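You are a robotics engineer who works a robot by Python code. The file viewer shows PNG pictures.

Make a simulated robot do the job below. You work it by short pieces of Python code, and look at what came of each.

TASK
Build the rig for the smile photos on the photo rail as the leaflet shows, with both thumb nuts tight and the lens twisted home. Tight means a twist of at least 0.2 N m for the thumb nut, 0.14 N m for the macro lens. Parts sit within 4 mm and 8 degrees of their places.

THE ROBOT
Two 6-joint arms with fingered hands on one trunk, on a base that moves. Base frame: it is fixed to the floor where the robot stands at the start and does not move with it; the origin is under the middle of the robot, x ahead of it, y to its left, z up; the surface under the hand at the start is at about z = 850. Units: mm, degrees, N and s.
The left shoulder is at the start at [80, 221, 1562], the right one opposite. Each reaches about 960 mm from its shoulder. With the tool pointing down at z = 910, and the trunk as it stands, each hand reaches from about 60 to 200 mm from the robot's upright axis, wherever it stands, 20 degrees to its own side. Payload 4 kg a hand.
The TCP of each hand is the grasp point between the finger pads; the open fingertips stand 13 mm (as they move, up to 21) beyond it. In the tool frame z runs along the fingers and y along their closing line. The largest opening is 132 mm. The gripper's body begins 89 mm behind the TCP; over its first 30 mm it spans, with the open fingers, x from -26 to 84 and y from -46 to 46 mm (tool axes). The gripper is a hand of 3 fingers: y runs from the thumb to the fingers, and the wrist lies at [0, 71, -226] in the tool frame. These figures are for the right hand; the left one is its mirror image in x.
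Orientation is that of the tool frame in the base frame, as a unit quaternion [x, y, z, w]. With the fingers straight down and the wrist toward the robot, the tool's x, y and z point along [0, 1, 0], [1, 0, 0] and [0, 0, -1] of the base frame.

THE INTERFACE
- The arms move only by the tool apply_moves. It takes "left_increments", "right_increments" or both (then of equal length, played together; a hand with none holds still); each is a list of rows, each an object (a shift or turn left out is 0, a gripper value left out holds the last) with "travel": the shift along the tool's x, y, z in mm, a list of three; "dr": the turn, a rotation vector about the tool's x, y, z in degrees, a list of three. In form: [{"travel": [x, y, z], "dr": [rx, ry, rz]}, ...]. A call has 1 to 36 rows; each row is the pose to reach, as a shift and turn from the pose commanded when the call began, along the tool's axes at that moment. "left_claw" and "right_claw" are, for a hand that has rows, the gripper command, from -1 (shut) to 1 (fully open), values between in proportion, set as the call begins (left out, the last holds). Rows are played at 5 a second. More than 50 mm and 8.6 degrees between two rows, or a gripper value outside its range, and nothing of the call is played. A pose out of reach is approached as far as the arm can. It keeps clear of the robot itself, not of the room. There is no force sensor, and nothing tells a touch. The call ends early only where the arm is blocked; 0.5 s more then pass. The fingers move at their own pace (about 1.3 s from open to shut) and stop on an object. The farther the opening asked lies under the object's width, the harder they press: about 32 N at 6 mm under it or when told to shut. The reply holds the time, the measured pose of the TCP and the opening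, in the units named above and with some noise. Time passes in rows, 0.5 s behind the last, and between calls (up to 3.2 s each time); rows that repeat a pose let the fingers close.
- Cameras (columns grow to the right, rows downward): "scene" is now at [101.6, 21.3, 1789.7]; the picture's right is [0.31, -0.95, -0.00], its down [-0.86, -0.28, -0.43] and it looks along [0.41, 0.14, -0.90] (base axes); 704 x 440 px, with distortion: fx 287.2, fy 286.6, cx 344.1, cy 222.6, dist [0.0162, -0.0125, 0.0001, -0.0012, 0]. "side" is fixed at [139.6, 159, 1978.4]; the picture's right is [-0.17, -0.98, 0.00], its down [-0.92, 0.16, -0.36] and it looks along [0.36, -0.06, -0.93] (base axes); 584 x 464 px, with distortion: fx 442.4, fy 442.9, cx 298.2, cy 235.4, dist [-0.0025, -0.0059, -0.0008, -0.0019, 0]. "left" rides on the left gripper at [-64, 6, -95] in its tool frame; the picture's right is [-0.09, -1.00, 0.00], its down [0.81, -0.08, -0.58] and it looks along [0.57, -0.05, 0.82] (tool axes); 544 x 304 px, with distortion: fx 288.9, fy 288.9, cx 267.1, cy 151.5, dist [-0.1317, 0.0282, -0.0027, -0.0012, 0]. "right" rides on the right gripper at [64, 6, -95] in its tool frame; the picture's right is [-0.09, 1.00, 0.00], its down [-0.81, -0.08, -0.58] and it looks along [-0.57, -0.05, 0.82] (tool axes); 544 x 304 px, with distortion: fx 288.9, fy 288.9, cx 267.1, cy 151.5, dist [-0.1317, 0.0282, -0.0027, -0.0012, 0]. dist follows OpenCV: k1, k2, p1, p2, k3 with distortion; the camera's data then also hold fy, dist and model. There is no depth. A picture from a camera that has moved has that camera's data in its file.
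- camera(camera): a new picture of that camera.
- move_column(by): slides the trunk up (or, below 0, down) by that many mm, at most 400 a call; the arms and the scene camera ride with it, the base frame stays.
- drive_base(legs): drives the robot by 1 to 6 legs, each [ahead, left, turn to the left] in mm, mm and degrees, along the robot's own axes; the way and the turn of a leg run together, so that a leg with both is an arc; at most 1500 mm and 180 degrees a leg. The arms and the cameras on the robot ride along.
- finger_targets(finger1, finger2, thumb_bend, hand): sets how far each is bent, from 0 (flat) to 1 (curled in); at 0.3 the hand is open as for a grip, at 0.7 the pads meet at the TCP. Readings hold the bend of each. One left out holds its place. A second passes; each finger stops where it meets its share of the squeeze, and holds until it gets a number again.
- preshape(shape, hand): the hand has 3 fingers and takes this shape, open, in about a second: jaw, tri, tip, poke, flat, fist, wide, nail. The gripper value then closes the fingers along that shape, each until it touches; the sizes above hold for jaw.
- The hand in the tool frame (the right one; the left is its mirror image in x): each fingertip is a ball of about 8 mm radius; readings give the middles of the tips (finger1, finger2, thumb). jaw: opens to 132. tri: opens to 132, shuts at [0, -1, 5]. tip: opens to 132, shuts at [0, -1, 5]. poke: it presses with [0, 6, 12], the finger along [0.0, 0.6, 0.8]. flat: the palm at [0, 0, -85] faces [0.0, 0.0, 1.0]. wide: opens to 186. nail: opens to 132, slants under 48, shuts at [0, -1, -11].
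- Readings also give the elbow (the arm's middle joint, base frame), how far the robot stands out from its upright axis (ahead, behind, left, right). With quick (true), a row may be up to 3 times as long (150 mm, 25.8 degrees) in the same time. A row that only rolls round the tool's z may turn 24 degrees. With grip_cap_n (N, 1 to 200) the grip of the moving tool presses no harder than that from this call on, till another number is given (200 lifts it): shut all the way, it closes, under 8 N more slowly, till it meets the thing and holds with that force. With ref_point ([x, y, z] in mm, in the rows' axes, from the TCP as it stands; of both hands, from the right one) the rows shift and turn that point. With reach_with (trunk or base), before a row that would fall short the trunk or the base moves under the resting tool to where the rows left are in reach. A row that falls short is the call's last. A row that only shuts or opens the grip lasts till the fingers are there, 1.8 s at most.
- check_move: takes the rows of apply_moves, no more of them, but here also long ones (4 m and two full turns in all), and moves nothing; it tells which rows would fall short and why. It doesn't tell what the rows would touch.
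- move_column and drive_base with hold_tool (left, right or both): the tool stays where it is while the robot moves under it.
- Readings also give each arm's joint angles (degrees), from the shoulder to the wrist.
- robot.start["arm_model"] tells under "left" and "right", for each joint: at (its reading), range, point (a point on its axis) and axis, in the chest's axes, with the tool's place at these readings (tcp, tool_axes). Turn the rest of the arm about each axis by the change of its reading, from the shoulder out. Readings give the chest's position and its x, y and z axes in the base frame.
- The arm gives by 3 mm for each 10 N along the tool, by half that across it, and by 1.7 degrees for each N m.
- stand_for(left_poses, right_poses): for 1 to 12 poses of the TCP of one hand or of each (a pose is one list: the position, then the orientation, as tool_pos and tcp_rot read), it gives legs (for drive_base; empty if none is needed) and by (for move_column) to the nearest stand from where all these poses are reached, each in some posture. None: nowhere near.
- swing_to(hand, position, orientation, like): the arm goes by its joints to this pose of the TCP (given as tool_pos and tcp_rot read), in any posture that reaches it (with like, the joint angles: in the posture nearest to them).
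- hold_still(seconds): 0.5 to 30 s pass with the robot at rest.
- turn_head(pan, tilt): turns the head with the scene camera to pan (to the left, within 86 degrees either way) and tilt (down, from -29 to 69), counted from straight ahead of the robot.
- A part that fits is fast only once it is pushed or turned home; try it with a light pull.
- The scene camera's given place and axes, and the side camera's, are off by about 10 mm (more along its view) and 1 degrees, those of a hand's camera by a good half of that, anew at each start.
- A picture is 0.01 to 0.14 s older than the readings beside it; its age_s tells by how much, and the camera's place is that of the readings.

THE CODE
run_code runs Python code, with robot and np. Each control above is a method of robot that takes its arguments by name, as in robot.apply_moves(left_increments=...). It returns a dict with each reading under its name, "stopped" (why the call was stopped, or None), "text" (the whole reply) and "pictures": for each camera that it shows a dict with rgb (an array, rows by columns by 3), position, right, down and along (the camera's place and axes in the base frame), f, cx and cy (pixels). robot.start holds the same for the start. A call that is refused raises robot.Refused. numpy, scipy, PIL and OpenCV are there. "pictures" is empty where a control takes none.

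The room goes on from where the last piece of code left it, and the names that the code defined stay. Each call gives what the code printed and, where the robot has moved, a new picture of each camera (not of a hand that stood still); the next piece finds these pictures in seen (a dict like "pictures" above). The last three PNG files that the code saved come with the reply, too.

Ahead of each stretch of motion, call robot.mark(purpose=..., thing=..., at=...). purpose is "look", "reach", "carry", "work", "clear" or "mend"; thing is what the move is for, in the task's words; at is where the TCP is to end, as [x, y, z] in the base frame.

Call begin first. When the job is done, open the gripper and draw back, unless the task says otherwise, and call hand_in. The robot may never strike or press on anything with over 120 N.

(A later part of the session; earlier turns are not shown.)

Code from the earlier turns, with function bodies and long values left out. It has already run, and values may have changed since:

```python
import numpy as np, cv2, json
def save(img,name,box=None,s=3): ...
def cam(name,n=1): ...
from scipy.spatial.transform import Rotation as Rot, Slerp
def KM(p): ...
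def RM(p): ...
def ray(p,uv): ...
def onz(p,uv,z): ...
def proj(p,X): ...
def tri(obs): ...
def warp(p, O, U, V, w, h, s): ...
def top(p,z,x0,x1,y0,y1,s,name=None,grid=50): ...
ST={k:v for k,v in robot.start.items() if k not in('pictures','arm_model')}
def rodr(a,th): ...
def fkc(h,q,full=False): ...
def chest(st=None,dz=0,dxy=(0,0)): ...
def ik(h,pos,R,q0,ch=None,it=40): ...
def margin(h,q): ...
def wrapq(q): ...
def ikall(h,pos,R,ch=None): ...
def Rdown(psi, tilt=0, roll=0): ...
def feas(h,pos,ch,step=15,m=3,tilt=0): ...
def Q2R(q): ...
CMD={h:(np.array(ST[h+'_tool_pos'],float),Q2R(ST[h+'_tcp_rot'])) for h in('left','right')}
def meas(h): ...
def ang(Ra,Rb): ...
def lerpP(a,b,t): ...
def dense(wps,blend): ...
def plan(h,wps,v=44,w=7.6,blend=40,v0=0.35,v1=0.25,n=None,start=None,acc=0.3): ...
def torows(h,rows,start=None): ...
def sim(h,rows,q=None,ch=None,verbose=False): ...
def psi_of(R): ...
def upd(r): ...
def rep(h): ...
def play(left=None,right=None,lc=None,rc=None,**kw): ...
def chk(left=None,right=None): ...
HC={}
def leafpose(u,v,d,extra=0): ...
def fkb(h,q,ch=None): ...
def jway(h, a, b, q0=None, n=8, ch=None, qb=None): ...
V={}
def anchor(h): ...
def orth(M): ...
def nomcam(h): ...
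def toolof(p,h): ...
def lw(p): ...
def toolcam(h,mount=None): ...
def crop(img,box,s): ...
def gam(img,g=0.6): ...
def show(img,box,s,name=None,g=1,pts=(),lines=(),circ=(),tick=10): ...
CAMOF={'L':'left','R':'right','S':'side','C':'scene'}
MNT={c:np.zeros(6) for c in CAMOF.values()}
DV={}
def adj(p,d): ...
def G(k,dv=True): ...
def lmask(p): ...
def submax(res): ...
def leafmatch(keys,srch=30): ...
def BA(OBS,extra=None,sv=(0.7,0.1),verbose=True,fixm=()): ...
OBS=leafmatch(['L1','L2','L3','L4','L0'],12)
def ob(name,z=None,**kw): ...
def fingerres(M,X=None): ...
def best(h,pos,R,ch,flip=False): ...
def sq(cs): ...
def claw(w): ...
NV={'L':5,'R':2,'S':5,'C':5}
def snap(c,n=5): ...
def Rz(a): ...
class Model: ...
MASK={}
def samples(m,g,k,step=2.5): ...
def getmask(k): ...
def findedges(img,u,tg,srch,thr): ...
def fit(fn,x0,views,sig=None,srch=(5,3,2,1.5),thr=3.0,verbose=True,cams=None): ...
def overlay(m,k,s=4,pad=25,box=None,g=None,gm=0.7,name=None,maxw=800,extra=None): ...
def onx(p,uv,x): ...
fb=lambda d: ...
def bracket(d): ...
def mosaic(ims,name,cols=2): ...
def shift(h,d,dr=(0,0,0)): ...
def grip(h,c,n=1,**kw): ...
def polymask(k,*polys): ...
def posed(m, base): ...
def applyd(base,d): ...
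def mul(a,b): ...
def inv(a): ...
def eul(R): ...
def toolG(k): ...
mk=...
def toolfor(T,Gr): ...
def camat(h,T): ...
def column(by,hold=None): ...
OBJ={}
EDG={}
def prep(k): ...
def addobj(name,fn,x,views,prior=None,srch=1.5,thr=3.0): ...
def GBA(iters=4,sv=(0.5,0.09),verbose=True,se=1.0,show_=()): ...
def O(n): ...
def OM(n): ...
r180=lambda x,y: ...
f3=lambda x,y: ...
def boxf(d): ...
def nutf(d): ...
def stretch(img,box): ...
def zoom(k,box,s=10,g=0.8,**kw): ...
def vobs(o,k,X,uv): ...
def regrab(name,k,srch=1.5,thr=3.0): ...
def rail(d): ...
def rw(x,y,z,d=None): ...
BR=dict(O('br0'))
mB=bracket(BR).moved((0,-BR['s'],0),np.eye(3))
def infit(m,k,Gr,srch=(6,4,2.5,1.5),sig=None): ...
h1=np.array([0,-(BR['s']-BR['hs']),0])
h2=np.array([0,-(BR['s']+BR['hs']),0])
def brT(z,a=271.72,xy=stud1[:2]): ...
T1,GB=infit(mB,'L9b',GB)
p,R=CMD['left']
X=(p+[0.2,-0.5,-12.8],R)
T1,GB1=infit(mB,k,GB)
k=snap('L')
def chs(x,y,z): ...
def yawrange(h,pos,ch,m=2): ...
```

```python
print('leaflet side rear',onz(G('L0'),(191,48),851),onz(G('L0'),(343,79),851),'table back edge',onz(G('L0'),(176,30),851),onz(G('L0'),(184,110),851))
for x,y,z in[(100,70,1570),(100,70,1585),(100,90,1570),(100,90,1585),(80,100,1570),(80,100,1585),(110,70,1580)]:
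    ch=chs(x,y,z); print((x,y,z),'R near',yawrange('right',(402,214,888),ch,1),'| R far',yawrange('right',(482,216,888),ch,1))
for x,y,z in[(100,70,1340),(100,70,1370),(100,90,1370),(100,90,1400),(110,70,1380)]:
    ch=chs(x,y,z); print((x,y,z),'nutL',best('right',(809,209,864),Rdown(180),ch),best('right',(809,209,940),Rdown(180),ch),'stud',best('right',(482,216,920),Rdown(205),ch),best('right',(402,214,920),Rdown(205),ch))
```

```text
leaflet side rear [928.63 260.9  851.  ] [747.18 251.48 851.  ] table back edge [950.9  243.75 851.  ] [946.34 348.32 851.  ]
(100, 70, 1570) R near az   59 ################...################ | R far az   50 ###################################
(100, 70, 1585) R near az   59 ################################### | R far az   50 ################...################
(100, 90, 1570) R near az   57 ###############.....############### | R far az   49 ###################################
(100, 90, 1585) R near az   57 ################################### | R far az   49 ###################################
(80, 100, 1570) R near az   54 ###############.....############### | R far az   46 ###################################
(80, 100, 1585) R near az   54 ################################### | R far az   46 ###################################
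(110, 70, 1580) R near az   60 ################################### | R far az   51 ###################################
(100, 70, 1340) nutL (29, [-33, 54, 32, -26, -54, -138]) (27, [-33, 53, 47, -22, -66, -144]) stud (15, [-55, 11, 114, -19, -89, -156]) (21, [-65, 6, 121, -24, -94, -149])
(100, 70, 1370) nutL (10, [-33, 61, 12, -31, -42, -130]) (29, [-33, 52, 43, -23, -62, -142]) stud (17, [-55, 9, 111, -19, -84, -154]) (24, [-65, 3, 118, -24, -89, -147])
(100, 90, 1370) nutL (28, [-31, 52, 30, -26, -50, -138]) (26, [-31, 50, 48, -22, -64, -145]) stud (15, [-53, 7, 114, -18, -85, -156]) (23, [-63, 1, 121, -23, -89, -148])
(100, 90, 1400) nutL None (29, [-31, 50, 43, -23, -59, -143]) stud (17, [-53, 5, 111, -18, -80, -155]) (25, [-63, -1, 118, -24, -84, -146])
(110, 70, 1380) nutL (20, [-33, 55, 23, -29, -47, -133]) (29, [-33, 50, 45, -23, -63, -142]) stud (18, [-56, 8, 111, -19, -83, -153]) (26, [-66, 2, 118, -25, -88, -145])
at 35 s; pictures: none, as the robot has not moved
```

```python
polymask('L12',[[0,150],[100,95],[215,86],[236,110],[222,170],[130,304],[0,304]],[[336,150],[350,125],[380,125],[544,230],[544,304],[430,304]])
p,R=CMD['left']
wl=[(p+[0,0,24],R),((520,290,975),Rdown(-65,-8)),((410,470,1070),Rdown(-105,-8))]
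rl=plan('left',wl,blend=[12,80]); sim('left',rl)
Xr=(np.array([534.7,-304.3,915.]),Rdown(100))
rr=plan('right',[((536,-300,975),Rdown(103)),Xr],n=len(rl)); sim('right',rr)
robot.mark(purpose='reach',thing='thumb nut',at=[535,-304,864])
r=play(rl,rr,rc=claw(44))
kr=snap('R'); kl=snap('L'); snap('S'); snap('C')
print(ST['right_fingertips'],ST['stands out'])
mosaic([overlay(OM('nutR'),kr,box=(0,0,544,304),maxw=1200,extra=OM('p2'))],'a.png')
```

```text
left rows 14 min margin -1 at 2, end 23, ik err 0.0, max dq 16 end q [  33.    4.  113.  -21.  -92. -144.]
right rows 14 min margin 25 at 0, end 34, ik err 0.0, max dq 3 end q [  2.  10.  77. -40. -81. -98.]
t 36.9
 left pos [565.1 225.2 915.5] err [ 155.1 -244.8 -154.5] rot err [ 9.12  6.9  76.6 ] psi -28.0 w 46.2 q [  -2.   32.   44.  -17. -115.  -28.]
 right pos [ 552.8 -248.7 1023.7] err [ 18.1  55.6 108.7] rot err [ 0.11  0.01 15.88] psi 115.9 w 43.3 q [  -4.   10.   97.  -37.  -90. -117.]
R2 tool [ 552.66 -248.46 1023.48] -cmd [ 17.96  55.84 108.48] [ 0.11  0.05 15.8 ]
L13 tool [565.06 225.98 915.97] -cmd [ 155.06 -244.02 -154.03] [ 9.07  6.86 76.66]
[[12.1, 29.1, 5.0], [-12.8, 28.3, 4.6], [-0.3, -29.8, 3.6]] [698.0, 290.0, 295.0, 317.0]
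at 37 s; pictures: scene, right, left, side, a.png
```

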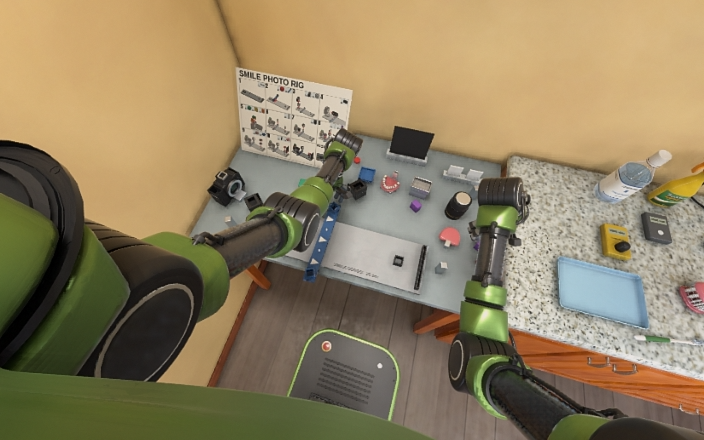

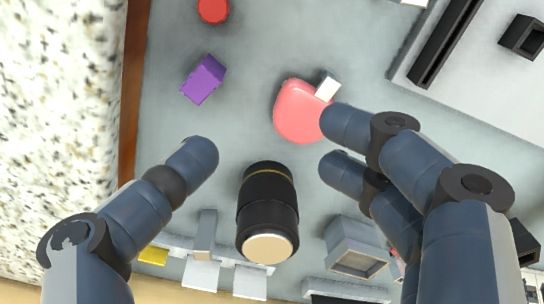

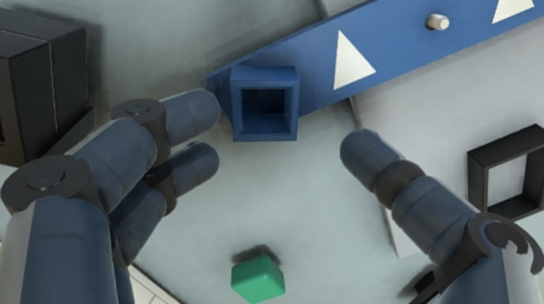

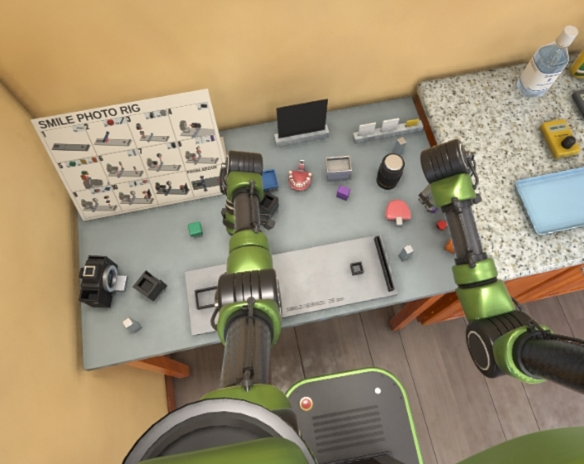

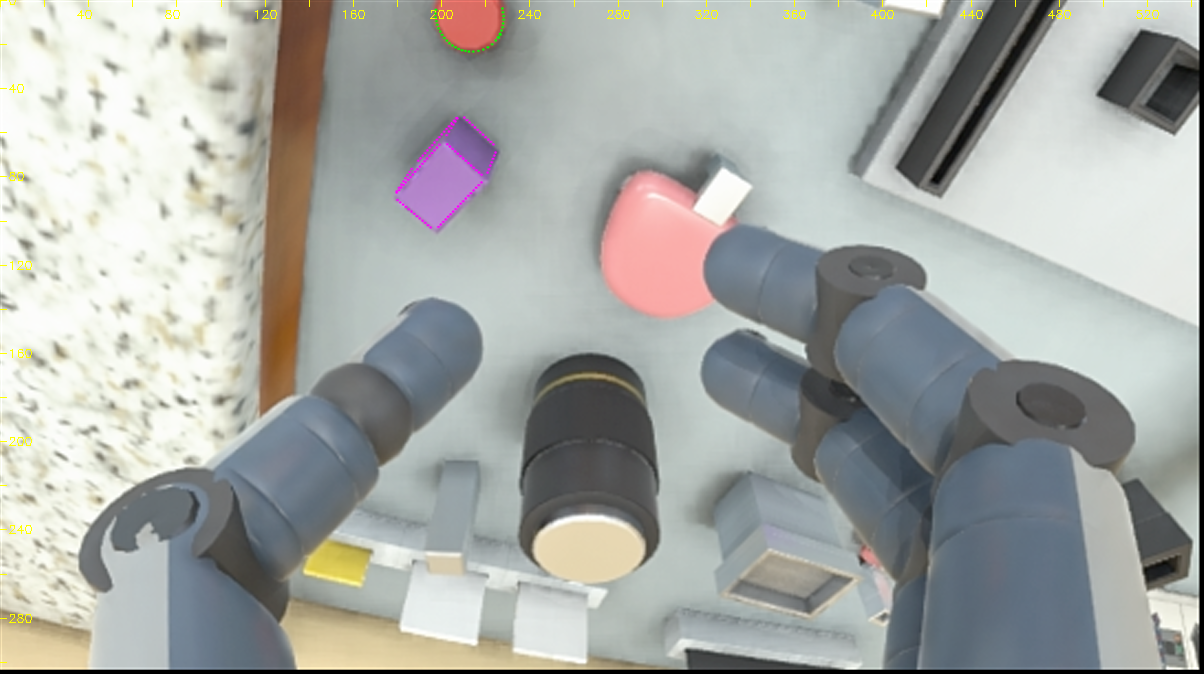

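```python
print([l for l in r['text'].split('\n') if 'short' in l or 'row' in l])
_play=play
def simq(h,rows,ch=None):
    q=np.array(ST[h+'_joint angles'],float); mm=99; em=0
    for p,R in rows:
        q,e=ik(h,p,R,q,ch); mm=min(mm,margin(h,q),q[3]-11); em=max(em,e)
    return mm,em,q
def play(left=None,right=None,lc=None,rc=None,force=False,**kw):
    rows={h:list(x) for h,x in(('left',left),('right',right)) if x}
    for h in rows:
        mm,em,q=simq(h,rows[h])
        if (mm<0.8 or em>1) and not force: raise RuntimeError('%s margin %.1f err %.1f'%(h,mm,em))
    n=max(len(x) for x in rows.values())
    for h in rows: rows[h]+=[rows[h][-1]]*(n-len(rows[h]))
    nch=int(np.ceil(n/36)); size=int(np.ceil(n/nch))
    for i in range(0,n,size):
        a=dict(kw)
        for h in rows: a[h+'_increments']=torows(h,rows[h][i:i+size])
        if i==0:
            if lc is not None: a['left_claw']=float(lc)
            if rc is not None: a['right_claw']=float(rc)
        r=robot.apply_moves(**a); upd(r)
        for h in rows: CMD[h]=rows[h][min(i+size,n)-1]
        bad=[h for h in rows if np.linalg.norm(meas(h)[0]-CMD[h][0])>14 or ang(meas(h)[1],CMD[h][1])>4]
        extra=[l for l in r['text'].split('\n') if not any(l.startswith(k) for k in ST if k not in('text',))]
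        if r['stopped'] or bad:
            print('STOPPED',r['stopped'],extra)
            for h in rows: rep(h); anchor(h)
            raise RuntimeError('ended early')
        if extra: print(extra)
    print('t',ST['time_s'])
    for h in rows: rep(h)
    return r
CMD['left']=V['L13']['tool']; CMD['right']=V['R2']['tool']
p,R=CMD['left']
wl=[((548,245,935),Rdown(-52,-6)),((505,310,985),Rdown(-80,-8)),((410,470,1070),Rdown(-105,-8))]
rl=plan('left',wl,blend=[40,80]); sim('left',rl)
rr=plan('right',[((536,-300,975),Rdown(103)),Xr],n=len(rl)); sim('right',rr)
r=play(rl,rr)
kr=snap('R'); kl=snap('L'); snap('S'); snap('C')
print(ST['right_fingertips'],ST['stands out'])
mosaic([overlay(OM('nutR'),kr,box=(100,0,444,304),maxw=1000,extra=OM('p2'))],'a.png')
```

```text
['left hand out of reach, approached as far as the arm can: row 3 (row 3: joint 5 at its end (1 is at the shoulder); short by 19.0 mm and 7.0 degrees)']
left rows 14 min margin 0 at 1, end 23, ik err 0.0, max dq 12 end q [  33.    4.  113.  -21.  -92. -144.]
right rows 14 min margin 26 at 0, end 34, ik err 0.0, max dq 2 end q [  2.  10.  78. -40. -81. -98.]
Traceback (most recent call last):
  File "code43", line 40, in <module>
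    r=play(rl,rr)
  File "code43", line 13, in play
    if (mm<0.8 or em>1) and not force: raise RuntimeError('%s margin %.1f err %.1f'%(h,mm,em))
                                       ^^^^^^^^^^^^^^^^^^^^^^^^^^^^^^^^^^^^^^^^^^^^^^^^^^^^^^^
RuntimeError: left margin 0.4 err 0.0
at 37 s; pictures: none, as the robot has not moved
```

```python
wl=[((555,245,922),Rdown(-52,-3)),((505,310,985),Rdown(-80,-8)),((410,470,1070),Rdown(-105,-8))]
rl=plan('left',wl,blend=[40,80],v0=0.6); sim('left',rl)
rr=plan('right',[((536,-300,975),Rdown(103)),Xr],n=len(rl))
r=play(rl,rr)
kr=snap('R'); kl=snap('L'); snap('S'); snap('C')
print(ST['right_fingertips'],ST['stands out'])
mosaic([overlay(OM('nutR'),kr,box=(100,0,444,304),maxw=1000,extra=OM('p2'))],'a.png')
```

```text
left rows 14 min margin 1 at 0, end 23, ik err 0.0, max dq 11 end q [  33.    4.  113.  -21.  -92. -144.]
t 40.3
 left pos [ 409.1  472.3 1069.5] err [-0.9  2.3 -0.5] rot err [-0.06 -0.59 -0.05] psi -105.1 w 46.2 q [  34.    3.  114.  -20.  -92. -144.]
 right pos [ 534.  -302.6  915.9] err [-0.7  1.7  0.9] rot err [ 0.01 -0.11 -0.02] psi 100.0 w 44.7 q [  2.   9.  79. -40. -81. -98.]
R3 tool [ 533.38 -302.68  915.53] -cmd [-1.32  1.62  0.53] [ 0.05 -0.07 -0.06]
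L14 tool [ 408.86  472.37 1069.79] -cmd [-1.14  2.37 -0.21] [-0.07 -0.49 -0.11]
[[12.2, 29.6, 5.3], [-12.1, 29.6, 4.4], [0.4, -30.8, 4.3]] [569.0, 290.0, 547.0, 374.0]
at 40 s; pictures: scene, right, left, side, a.png
```

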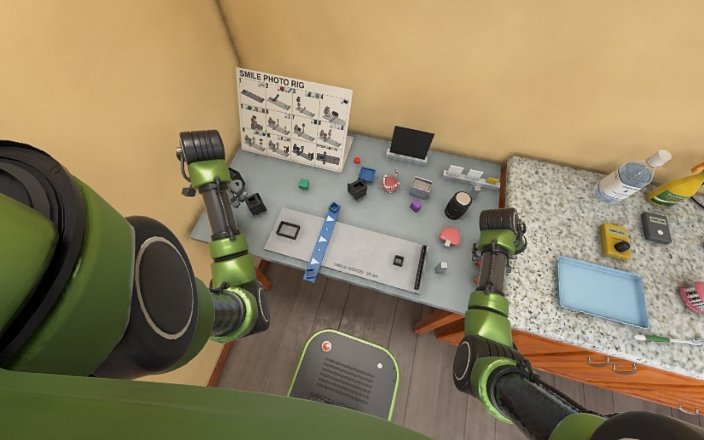

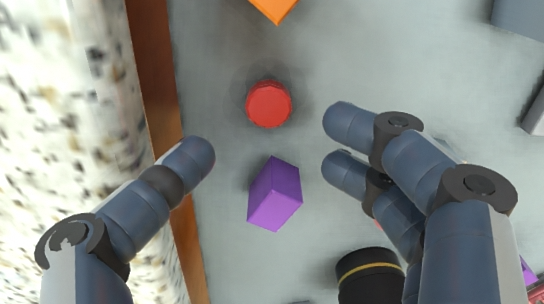

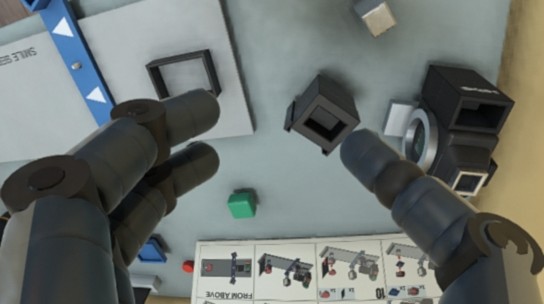

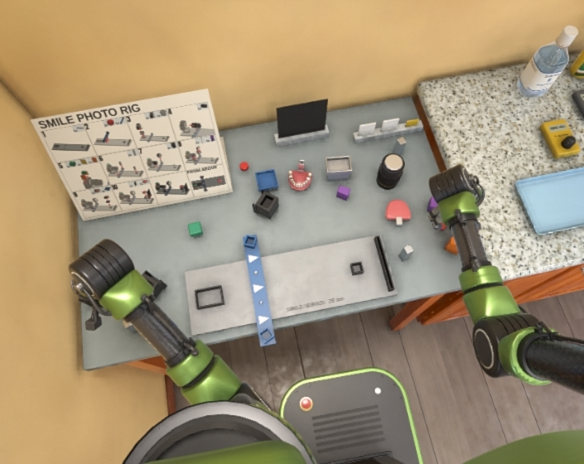

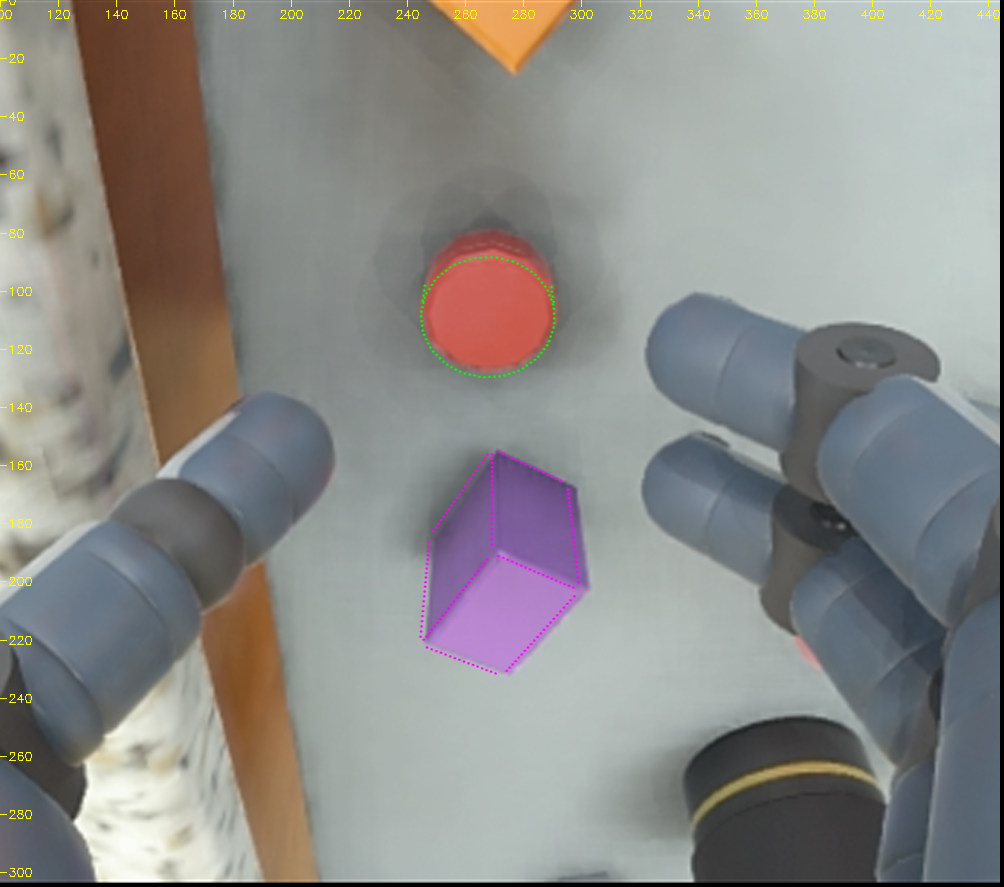

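```python
def fingercaps(tips):
    C=[]
    for t in tips:
        s=np.sign(t[1]) if abs(t[1])>1 else 1; y=abs(t[1]); T=np.array(t,float)
        dy=43.2+(y-28.6)*(0.476 if y>28.6 else 0.7); D=np.array([t[0],s*dy,t[2]-21.5-0.13*max(0,y-28.6)])
        for my in {min(49+0.1*(y-28.6),y+20),49+0.1*(y-28.6)}:
            M_=np.array([t[0],s*my,-50.]); C+=[(D,M_,11.5,14),(M_,np.array([t[0],s*30,-90.]),14,14)]
        C+=[(T,D,9,11.5)]
    return C
def automask(k,pad=1.0):
    h=CAMOF[k[0]]; p=adj(toolcam(h),MNT[h]); m=np.full((304,544),255,np.uint8)
    if 'rays' not in globals():
        globals()['rays']=ray(dict(p,right=[1,0,0],down=[0,1,0],along=[0,0,1]),np.stack(np.meshgrid(np.arange(0,544,2),np.arange(0,304,2)),-1).reshape(-1,2).astype(float))
    d=rays@RM(p).T; hit=np.zeros(len(d),bool)
    for a,b,ra,rb in fingercaps(V[k]['st'][h+'_fingertips']):
        for t in np.linspace(0,1,9):
            c=a+(b-a)*t-p['position']; al=d@c; hit|=(al>0)&(c@c-al**2<(ra+(rb-ra)*t+pad)**2)
    m=cv2.resize((~hit).reshape(152,272).astype(np.uint8)*255,(544,304),interpolation=cv2.INTER_NEAREST); MASK[k]=m; return m
def armmask(k):
    g=G(k); st=V[k]['st']; H,Wd=V[k]['rgb'].shape[:2]; m=np.full((H,Wd),255,np.uint8); c,C=chest(st)
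    for h in('left','right'):
        T,A,pts,_=fkc(h,st[h+'_joint angles'],True); pts=pts@C.T+c; T=C@T+c; A=C@A
        ch=[(pts[1],pts[2],75),(pts[2],pts[3],70),(pts[3],pts[4],48),(pts[4],pts[5],52),(pts[5],T+A@[0,0,-90],50),(T+A@[0,45,-50],T+A@[0,-45,-50],30),(T+A@[0,55,0],T+A@[0,-55,0],22),(T+A@[0,0,-110],T+A@HC[h][0],22)]
        for a,b,r_ in ch:
            for t in np.linspace(0,1,14):
                X=a+(b-a)*t; dep=(X-g['position'])@g['along']; u=proj(g,X)
                if dep>50 and u[0]>-2000: cv2.circle(m,(int(u[0]),int(u[1])),int(g['f']*r_/dep*1.1)+1,0,-1)
    MASK[k]=m; return m
def getmask(k):
    if k is None: return None
    if k not in MASK and 'st' in V[k]: (automask if k[0] in'LR' else armmask)(k)
    return MASK.get(k)
print(NV)
for k in('L13','L14','R2','R3'): automask(k)
# bracket in its place
def br1(d): return bracket(BR).moved((d['x'],d['y'],d['z']),Rz(d['a']))
B1=fit(br1,dict(x=441.9,y=215.2,z=874,a=271.7),['L12','L13'])
addobj('br1',br1,B1,['L12','L13','L14','S9','C9'],srch=2)
x=fit(nutf,O('nutR'),['R3'],sig={'z0':0.01,'z1':0.3,'r':0.1}); addobj('nutR',nutf,x,['R0','R2','R3','S0','C0'],prior={'z0':(851,0.1),'r':(12.5,0.2)},srch=2.5)
for k in('R2','R3'): regrab('p2',k,2)
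regrab('pB','R2',2); regrab('rail','S9',1.5); regrab('rail','C9',1.5)
ims=[V[k]['rgb']//2+(V[k]['rgb']//2)*(getmask(k)[...,None]>0) for k in('R3','L14','S9')]
mosaic([overlay(OM('rail'),'R2',s=4,box=(380,0,544,110)),overlay(OM('rail')+OM('br1'),'L14',s=3,box=(0,0,280,170))]+ims,'a.png',2)
```

```text
{'L': 15, 'R': 4, 'S': 10, 'C': 10}
x=441.76(0.04) y=215.14(0.08) z=873.99(0.09) a=271.84(0.04) | n {'L12': (519, 528), 'L13': (492, 498)} med 0.54
x=534.45(0.21) y=-303.29(0.12) r=12.46(0.07) z0=851.00(0.01) z1=868.24(0.29) | n {'R3': (48, 49)} med 0.22
at 40 s; pictures: a.png
```

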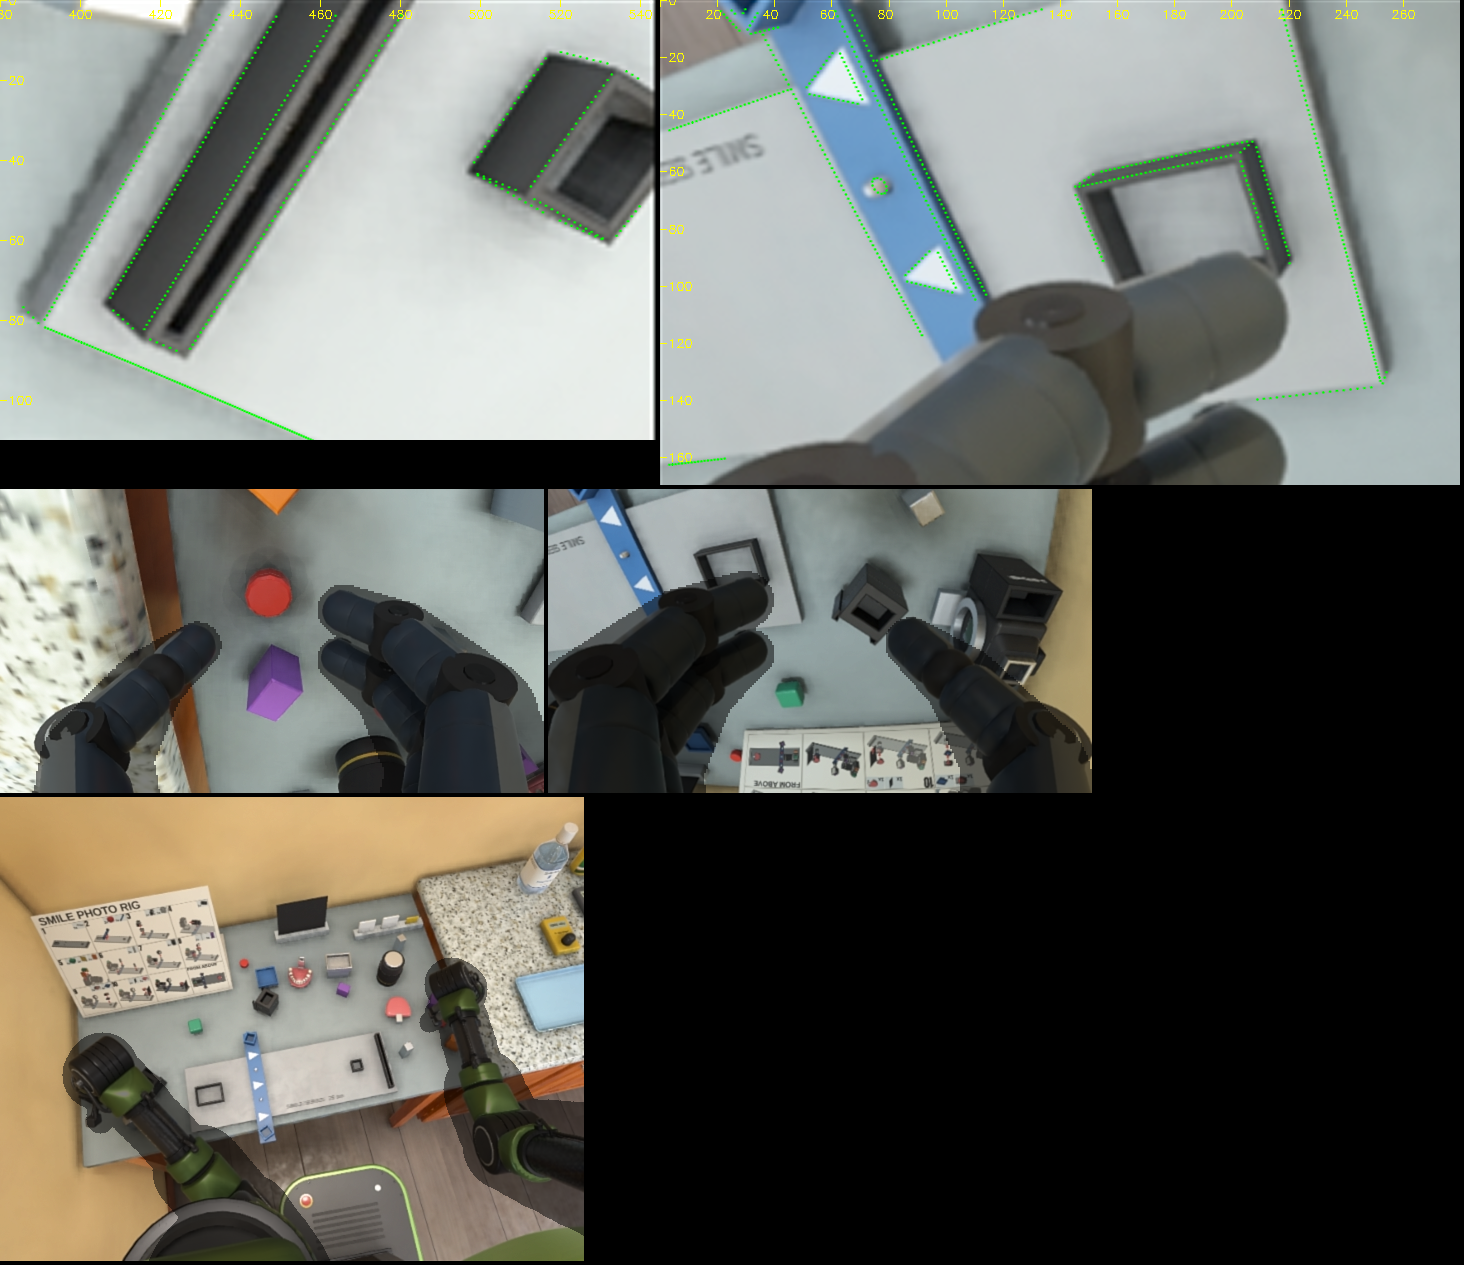

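```python
_rail=rail
def rail(d):
    m=_rail(d); m.occ.append((np.array([441.8,215.1,871.]),Rz(271.8),np.array([21,150,4.5]))); return m
OBJ['rail'][0]=rail; OBJ['rail'][2]['y']=(214.8,0.01)
OBS.pop('lfc',None)
for sr in(2.5,1.5,1.2):
    for k in('L13','L14','R2'): regrab('rail',k,sr)
    for (o,k) in list(EDG):
        if o!='rail': regrab(o,k,min(sr,2))
    GBA(2,verbose=False)
GBA(2,show_=['rail','br1','nutR','nutL','p2','pB'])
print(DV['R3'],toolG('R3')[0]-CMD['right'][0])
```

```text
left [-4.69 -2.85  9.19 -0.16  0.07  0.15] +- [0.31 0.47 0.58 0.06 0.06 0.06]
right [-1.28 -4.75 -1.01  0.24  0.11 -0.63] +- [0.58 0.69 0.75 0.14 0.14 0.09]
side [ 1.36 -7.34 -7.34 -0.36 -0.38 -0.41] +- [3.31 4.72 1.26 0.22 0.15 0.06]
scene [ 0.45 -4.27  7.62  0.4  -0.23 -0.15] +- [3.66 3.61 1.54 0.21 0.21 0.1 ]
worst [(('nutR', 'R2'), np.float64(0.58)), (('br0', 'C4'), np.float64(0.44)), (('p2', 'R2'), np.float64(0.42)), (('p2', 'R0'), np.float64(0.34))]
rail x=441.67(0.35) y=214.80(0.01) a=271.75(0.05) x0=-185.17(0.40) x1=349.93(0.45) w=168.84(0.18) zt=850.91(0.61) z=864.22(0.64) mx=259.31(0.50) mo=28.37(0.16) mh=883.97(0.71) bx=332.26(0.45) bw=12.42(0.19) bl=148.78(0.46) bh=885.72(0.69) cx=-127.48(0.38) cl=67.63(0.26) cw=48.08(0.21) ch=882.28(0.64)
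br1 x=442.27(0.34) y=215.97(0.39) z=872.34(0.65) a=271.72(0.08)
nutR x=535.28(0.53) y=-303.59(0.45) r=12.57(0.09) z0=851.00(0.10) z1=865.91(0.79)
nutL x=810.45(0.62) y=209.13(0.46) r=12.58(0.13) z0=851.00(0.10) z1=864.54(0.89)
p2 x=595.83(0.51) y=-294.80(0.44) l=31.57(0.25) w=21.29(0.19) z0=851.15(0.64) z1=885.72(0.64) a=-24.35(0.39)
pB x=783.35(1.12) y=-242.33(0.50) l=19.95(0.29) w=19.67(0.24) z0=851.04(0.70) z1=917.30(0.72) a=19.44(0.77)
[-0.34  0.14 -0.02 -0.01 -0.05  0.03] [-1.16  1.2   0.64]
at 40 s; pictures: none, as the robot has not moved
```

```python
shift('right',(-1.0,1.2,0.6),(0,-0.05,0)); shift('left',(-1,2,-0.3),(0,-0.4,0))
R=Rdown(100); X=(np.array([535.3,-303.6,865.3])-2*R[:,1],R)
r=play(right=plan('right',[X],v=22))
r=grip('right',-1); k=snap('R')
def nutm(): return Model().cylinder((0,0),12.55,-9,0,n=20,bot=False)
def nutin(k,c0=(0,2,-0.3)):
    Tt=toolG(k); fn=lambda d:nutm().moved(Tt[0]+Tt[1]@[d['x'],d['y'],d['z']],Tt[1]@np.diag([1,-1,-1]))
    d=fit(fn,dict(zip('xyz',c0)),[k],srch=(4,2,1.5),sig={'z':1}); return fn(d),d
m,d=nutin(k); mosaic([overlay(m,k,s=6)],'a.png')
```

```text
t 41.9
 right pos [ 537.3 -303.9  872.7] err [1.65 1.67 7.4 ] rot err [-1.78 -0.73 -0.02] psi 100.0 w 44.5 q [  1.  11.  68. -42. -74. -91.]
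t 43.5
 right pos [ 535.9 -306.6  866.6] err [ 0.25 -1.03  1.3 ] rot err [-0.23 -0.02 -0.48] psi 99.5 w 20.5 q [  2.  12.  68. -41. -74. -92.]
  tips [[11.8, 17.2, 4.2], [-11.6, 18.0, 5.0], [-0.1, -13.0, 1.7]] [0.65, 0.64, 0.65]
R4 tool [ 535.26 -306.7   866.4 ] -cmd [-0.38 -1.13  1.1 ] [-0.25 -0.02 -0.37]
x=-0.43(0.64) y=2.54(0.50) z=-0.65(0.89) | n {'R4': (21, 25)} med 0.59
at 43 s; pictures: scene, right, side, a.png
```

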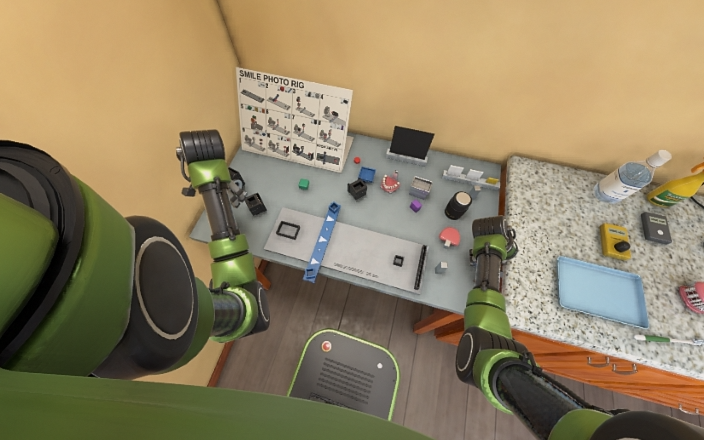

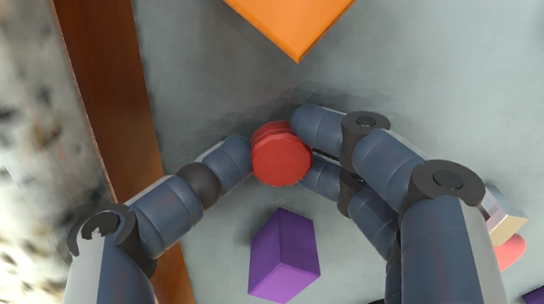

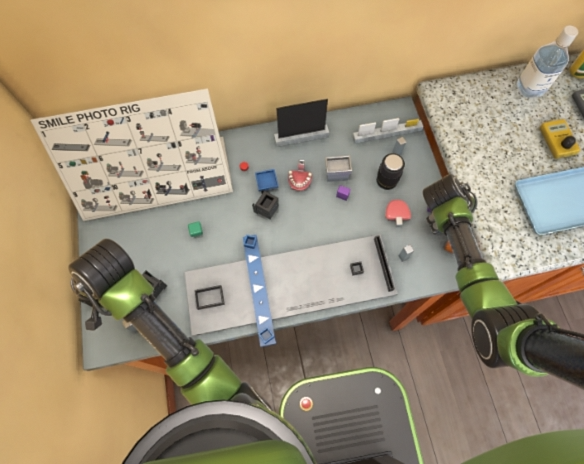

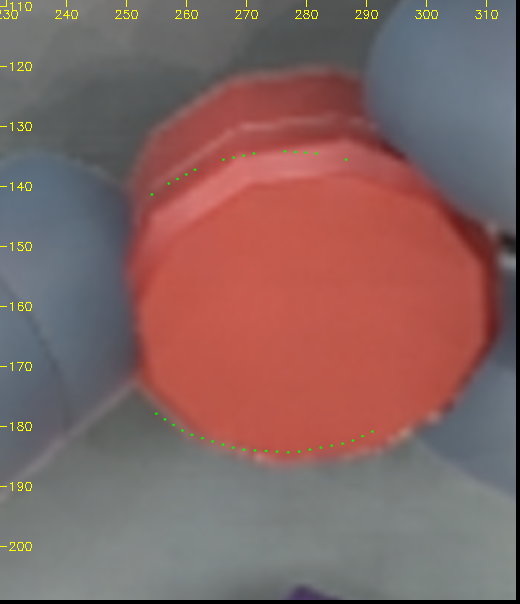

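```python
R=CMD['right'][1]; p=CMD['right'][0]
robot.mark(purpose='carry',thing='thumb nut',at=[402,214,890])
X=(np.array([490,-190,1010.]),Rdown(125))
rr=plan('right',[(p+[0,3,25],R),(p+[-3,22,80],R),X],blend=[10,40],v0=0.25); sim('right',rr)
# counter edge: boundary between granite and wood in three right-camera views
def planeof(k,uvs):
    g=G(k); d=ray(g,np.array(uvs,float)); n=np.cross(d[0],d[1]); n/=np.linalg.norm(n); return n,n@g['position']
pl=[planeof('R0',[(118,203),(419,176)]),planeof('R3',[(126,0),(153,152)]),planeof('R4',[(51,0),(100,195)]),planeof('R2',[(125,0),(118,185)])]
for x in(500,600):
    A_=np.array([n[1:] for n,c in pl]); b_=np.array([c-n[0]*x for n,c in pl]); s_=np.linalg.lstsq(A_,b_,rcond=None)[0]; print(x,s_,A_@s_-b_)
r=play(right=rr); k=snap('R'); print(ST['right_fingertips'])
```

```text
right rows 8 min margin 26 at 7, end 26, ik err 0.0, max dq 8 end q [ -13.    1.  105.  -37.  -89. -116.]
500 [-369.14  880.31] [ 0.81  1.73 -1.48 -1.04]
600 [-362.18  887.78] [ 3.91  1.34 -6.07  0.9 ]
t 45.8
 right pos [ 489.2 -190.3 1009.5] err [-0.8 -0.3 -0.5] rot err [-0.11 -0.03 -0.45] psi 124.6 w 20.4 q [ -14.    0.  106.  -37.  -89. -116.]
R5 tool [ 489.62 -189.89 1009.49] -cmd [-0.38  0.11 -0.51] [-0.17 -0.   -0.38]
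[[12.8, 16.4, 3.7], [-11.6, 17.9, 4.2], [-0.1, -13.0, 1.7]]
at 46 s; pictures: scene, right, side
```

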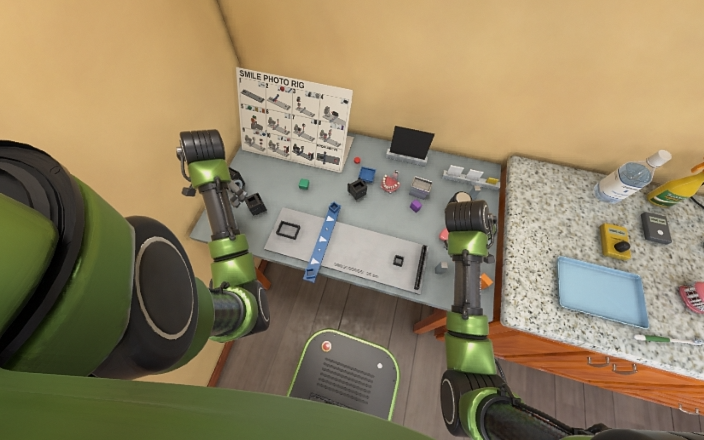

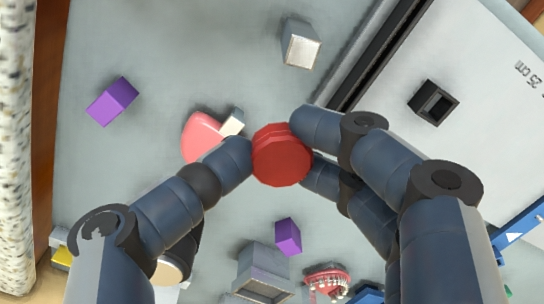

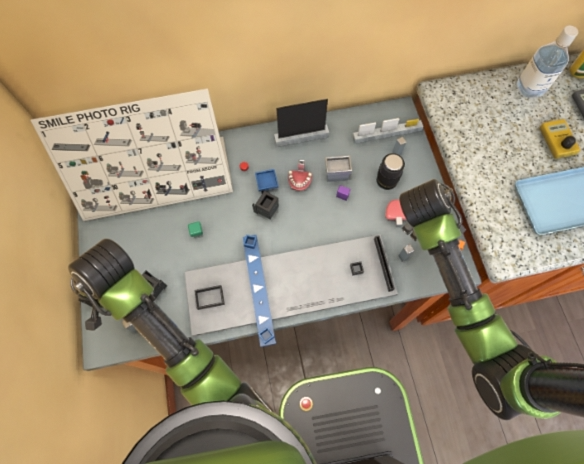

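```python
def drive(leg,hold=None):
    b0=np.array(ST['robot x, y, heading'])
    r=robot.drive_base(legs=[leg],**({'hold_tool':hold} if hold else {})); upd(r)
    print('t',ST['time_s'],r['stopped'],'base',b0,'->',ST['robot x, y, heading'],ST['chest position'])
    for h in('left','right'): anchor(h); rep(h)
    return r
drive([100,90,0])
column(min(30,ST['trunk travel left (down, up)'][1]-2))
for h in('left','right'): anchor(h)
print(ST['trunk travel left (down, up)'])
print(yawrange('right',(402,214,888),chest(),1),yawrange('right',(482,216,888),chest(),1))
```

```text
t 47.9 None base [-0.7 -1.1  0.1] -> [100.2, 89.4, -0.1] [100.4, 90.2, 1552.8]
 left pos [ 508.5  561.7 1072.1] err [0. 0. 0.] rot err [0. 0. 0.] psi -105.1 w 46.2 q [  34.    3.  114.  -20.  -92. -144.]
 right pos [ 591. -100. 1010.] err [0. 0. 0.] rot err [0. 0. 0.] psi 124.6 w 19.5 q [ -14.    0.  106.  -37.  -89. -116.]
 left pos [ 510.7  562.9 1099.6] err [ 2.2  1.2 -2.5] rot err [-0.11  0.02  0.  ] psi -105.1 w 46.2 q [  34.    3.  114.  -20.  -92. -144.]
 right pos [ 590.9 -100.3 1039.7] err [-0.1 -0.3 -0.3] rot err [0. 0. 0.] psi 124.6 w 19.5 q [ -14.    0.  106.  -37.  -89. -116.]
t 49.1 None [105.1, 92.0, 1583.4]
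[-836.0, 4.0]
az   57 #################.################# az   49 ###################################
at 49 s; pictures: scene, right, left, side
```

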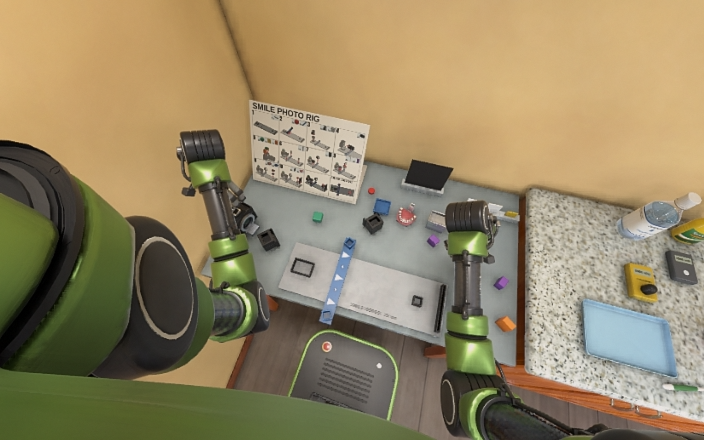

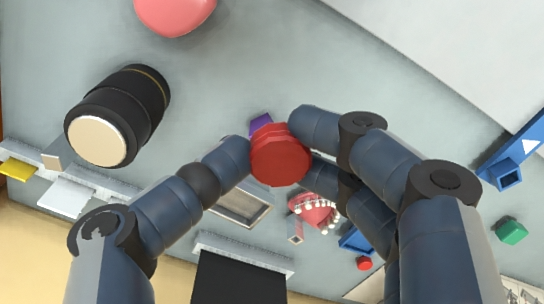

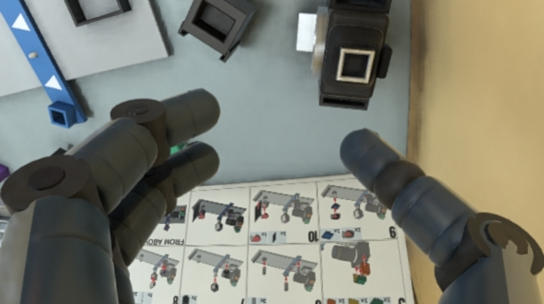

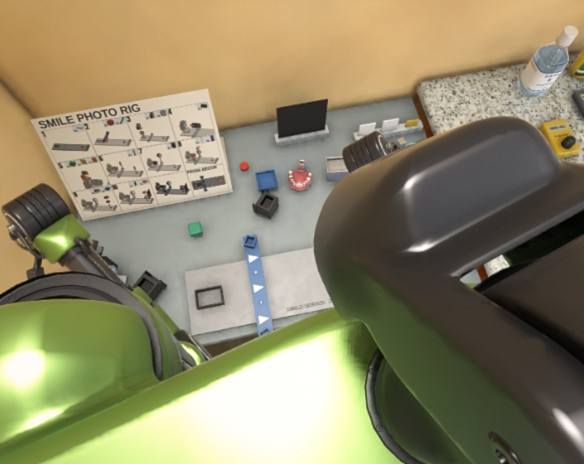

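```python
snap('L');snap('R');snap('C')
CMD['right']=lerpP(CMD['right'],V['R6']['tool'],0.7); CMD['left']=lerpP(CMD['left'],V['L15']['tool'],0.7)
NC=np.array([-0.4,2.6,-1.0])   # nut top centre in the tool frame
b=O('br1'); SF=np.array([b['x'],b['y'],0])+Rz(b['a'])@[0,40.15,0]; SN=np.array([b['x'],b['y'],0])+Rz(b['a'])@[0,-40.15,0]; print(SF,SN)
def nutT(S,z,psi,nc=None):
    R=Rdown(psi); nc=NC if nc is None else nc
    return np.r_[S[:2],z]-R@nc,R
X=nutT(SF,928,216)
m=((520,130,985),Rdown(185))
rr=plan('right',[m,X],blend=60); q=sim('right',rr)
rows=[nutT(SF,893,216-20*i) for i in range(17)]; sim('right',rows,q)
r=robot.check_move(right_increments=torows('right',[m,X]+rows)); print(r['text'])
rows=[nutT(SN,893,224-20*i) for i in range(17)]; sim('right',rows,q)
r=robot.check_move(right_increments=torows('right',[m,X]+rows)); print(r['text'])
```

```text
L15 tool [ 510.66  562.92 1099.82] -cmd [-0.04  0.02  0.22] [-0.01  0.08 -0.02]
R6 tool [ 591.19 -100.04 1039.56] -cmd [ 0.29  0.26 -0.14] [-0.03  0.1  -0.07]
[482.4  217.17   0.  ] [402.14 214.76   0.  ]
right rows 15 min margin 12 at 14, end 12, ik err 0.0, max dq 5 end q [ -51.    3.   84.  -13.  -48. -160.]
right rows 17 min margin 7 at 8, end 36, ik err 0.0, max dq 29 end q [-44.   5.  75.  27. -48. 136.]
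right hand would fall short: row 17, 18, 19 (row 17: joint 6 at its end (1 is at the shoulder); short by 2.0 mm and 71.0 degrees; another posture of the arm reaches the last pose; with reach_with the robot looks for a place from which the rows are in reach)
right fingertips at the last pose, as now bent (base frame): [[491.0, 201.0, 888.0], [467.0, 206.0, 888.0], [486.0, 233.0, 890.0]]
right rows 17 min margin -0 at 8, end 36, ik err 0.0, max dq 29 end q [-52.  -3.  84.  27. -49. 136.]
right hand would fall short: row 17, 18, 19 (row 17: joint 6 at its end (1 is at the shoulder); short by 2.0 mm and 70.0 degrees; another posture of the arm reaches the last pose; with reach_with the robot looks for a place from which the rows are in reach)
right fingertips at the last pose, as now bent (base frame): [[413.0, 200.0, 888.0], [389.0, 201.0, 888.0], [404.0, 231.0, 890.0]]
at 49 s; pictures: scene, side
```

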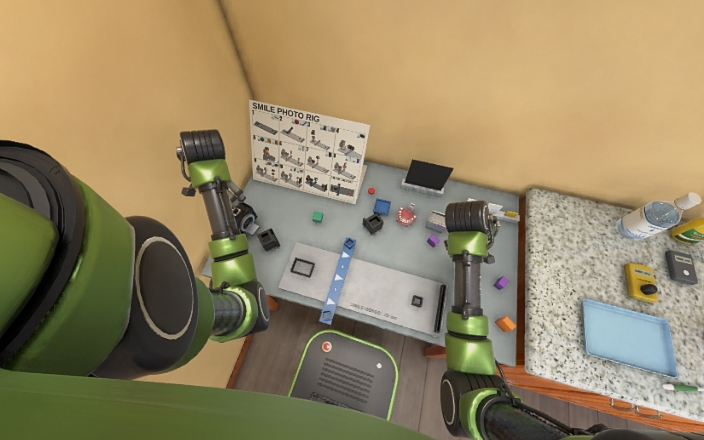

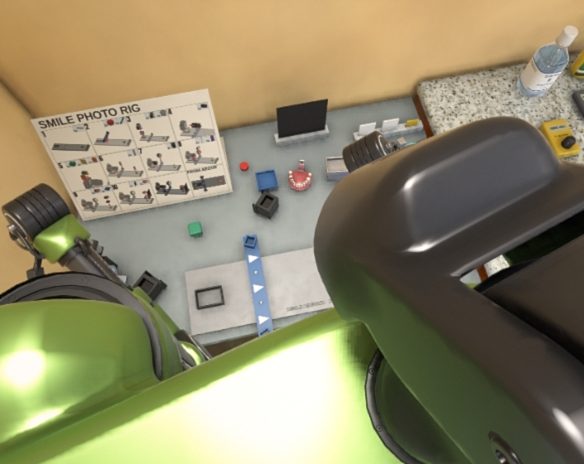

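```python
def torows(h,rows,start=None):
    p0,R0=start or CMD[h]; out=[]; prev=np.zeros(3)
    for p,R in rows:
        v=np.degrees(Rot.from_matrix(R0.T@R).as_rotvec()); n=np.linalg.norm(v)
        if n>1e-6: v=min([v*(n+360*k)/n for k in(-2,-1,0,1)],key=lambda w:np.linalg.norm(w-prev))
        prev=v; out.append({'travel':(R0.T@(p-p0)).round(3).tolist(),'dr':v.round(3).tolist()})
    return out
robot.mark(purpose='carry',thing='thumb nut',at=[482,217,895])
r=play(right=rr); k=snap('R'); kc=snap('C')
def studm(S): return Model().cylinder(S,2.9,872.5,882.5,n=12,bot=False)
mosaic([overlay(OM('br1')+studm(SF)+studm(SN),k,box=(0,0,544,304),maxw=1400,extra=OM('rail'))],'a.png')
```

```text
t 52.6
 right pos [483.6 217.2 927. ] err [-1.14 -1.18  0.  ] rot err [-0.15 -0.05  0.1 ] psi -143.9 w 20.2 q [ -52.    2.   85.  -13.  -49. -159.]
R7 tool [483.42 218.72 927.03] -cmd [-1.31  0.34  0.03] [-0.21 -0.04  0.14]
at 53 s; pictures: scene, right, side, a.png
```

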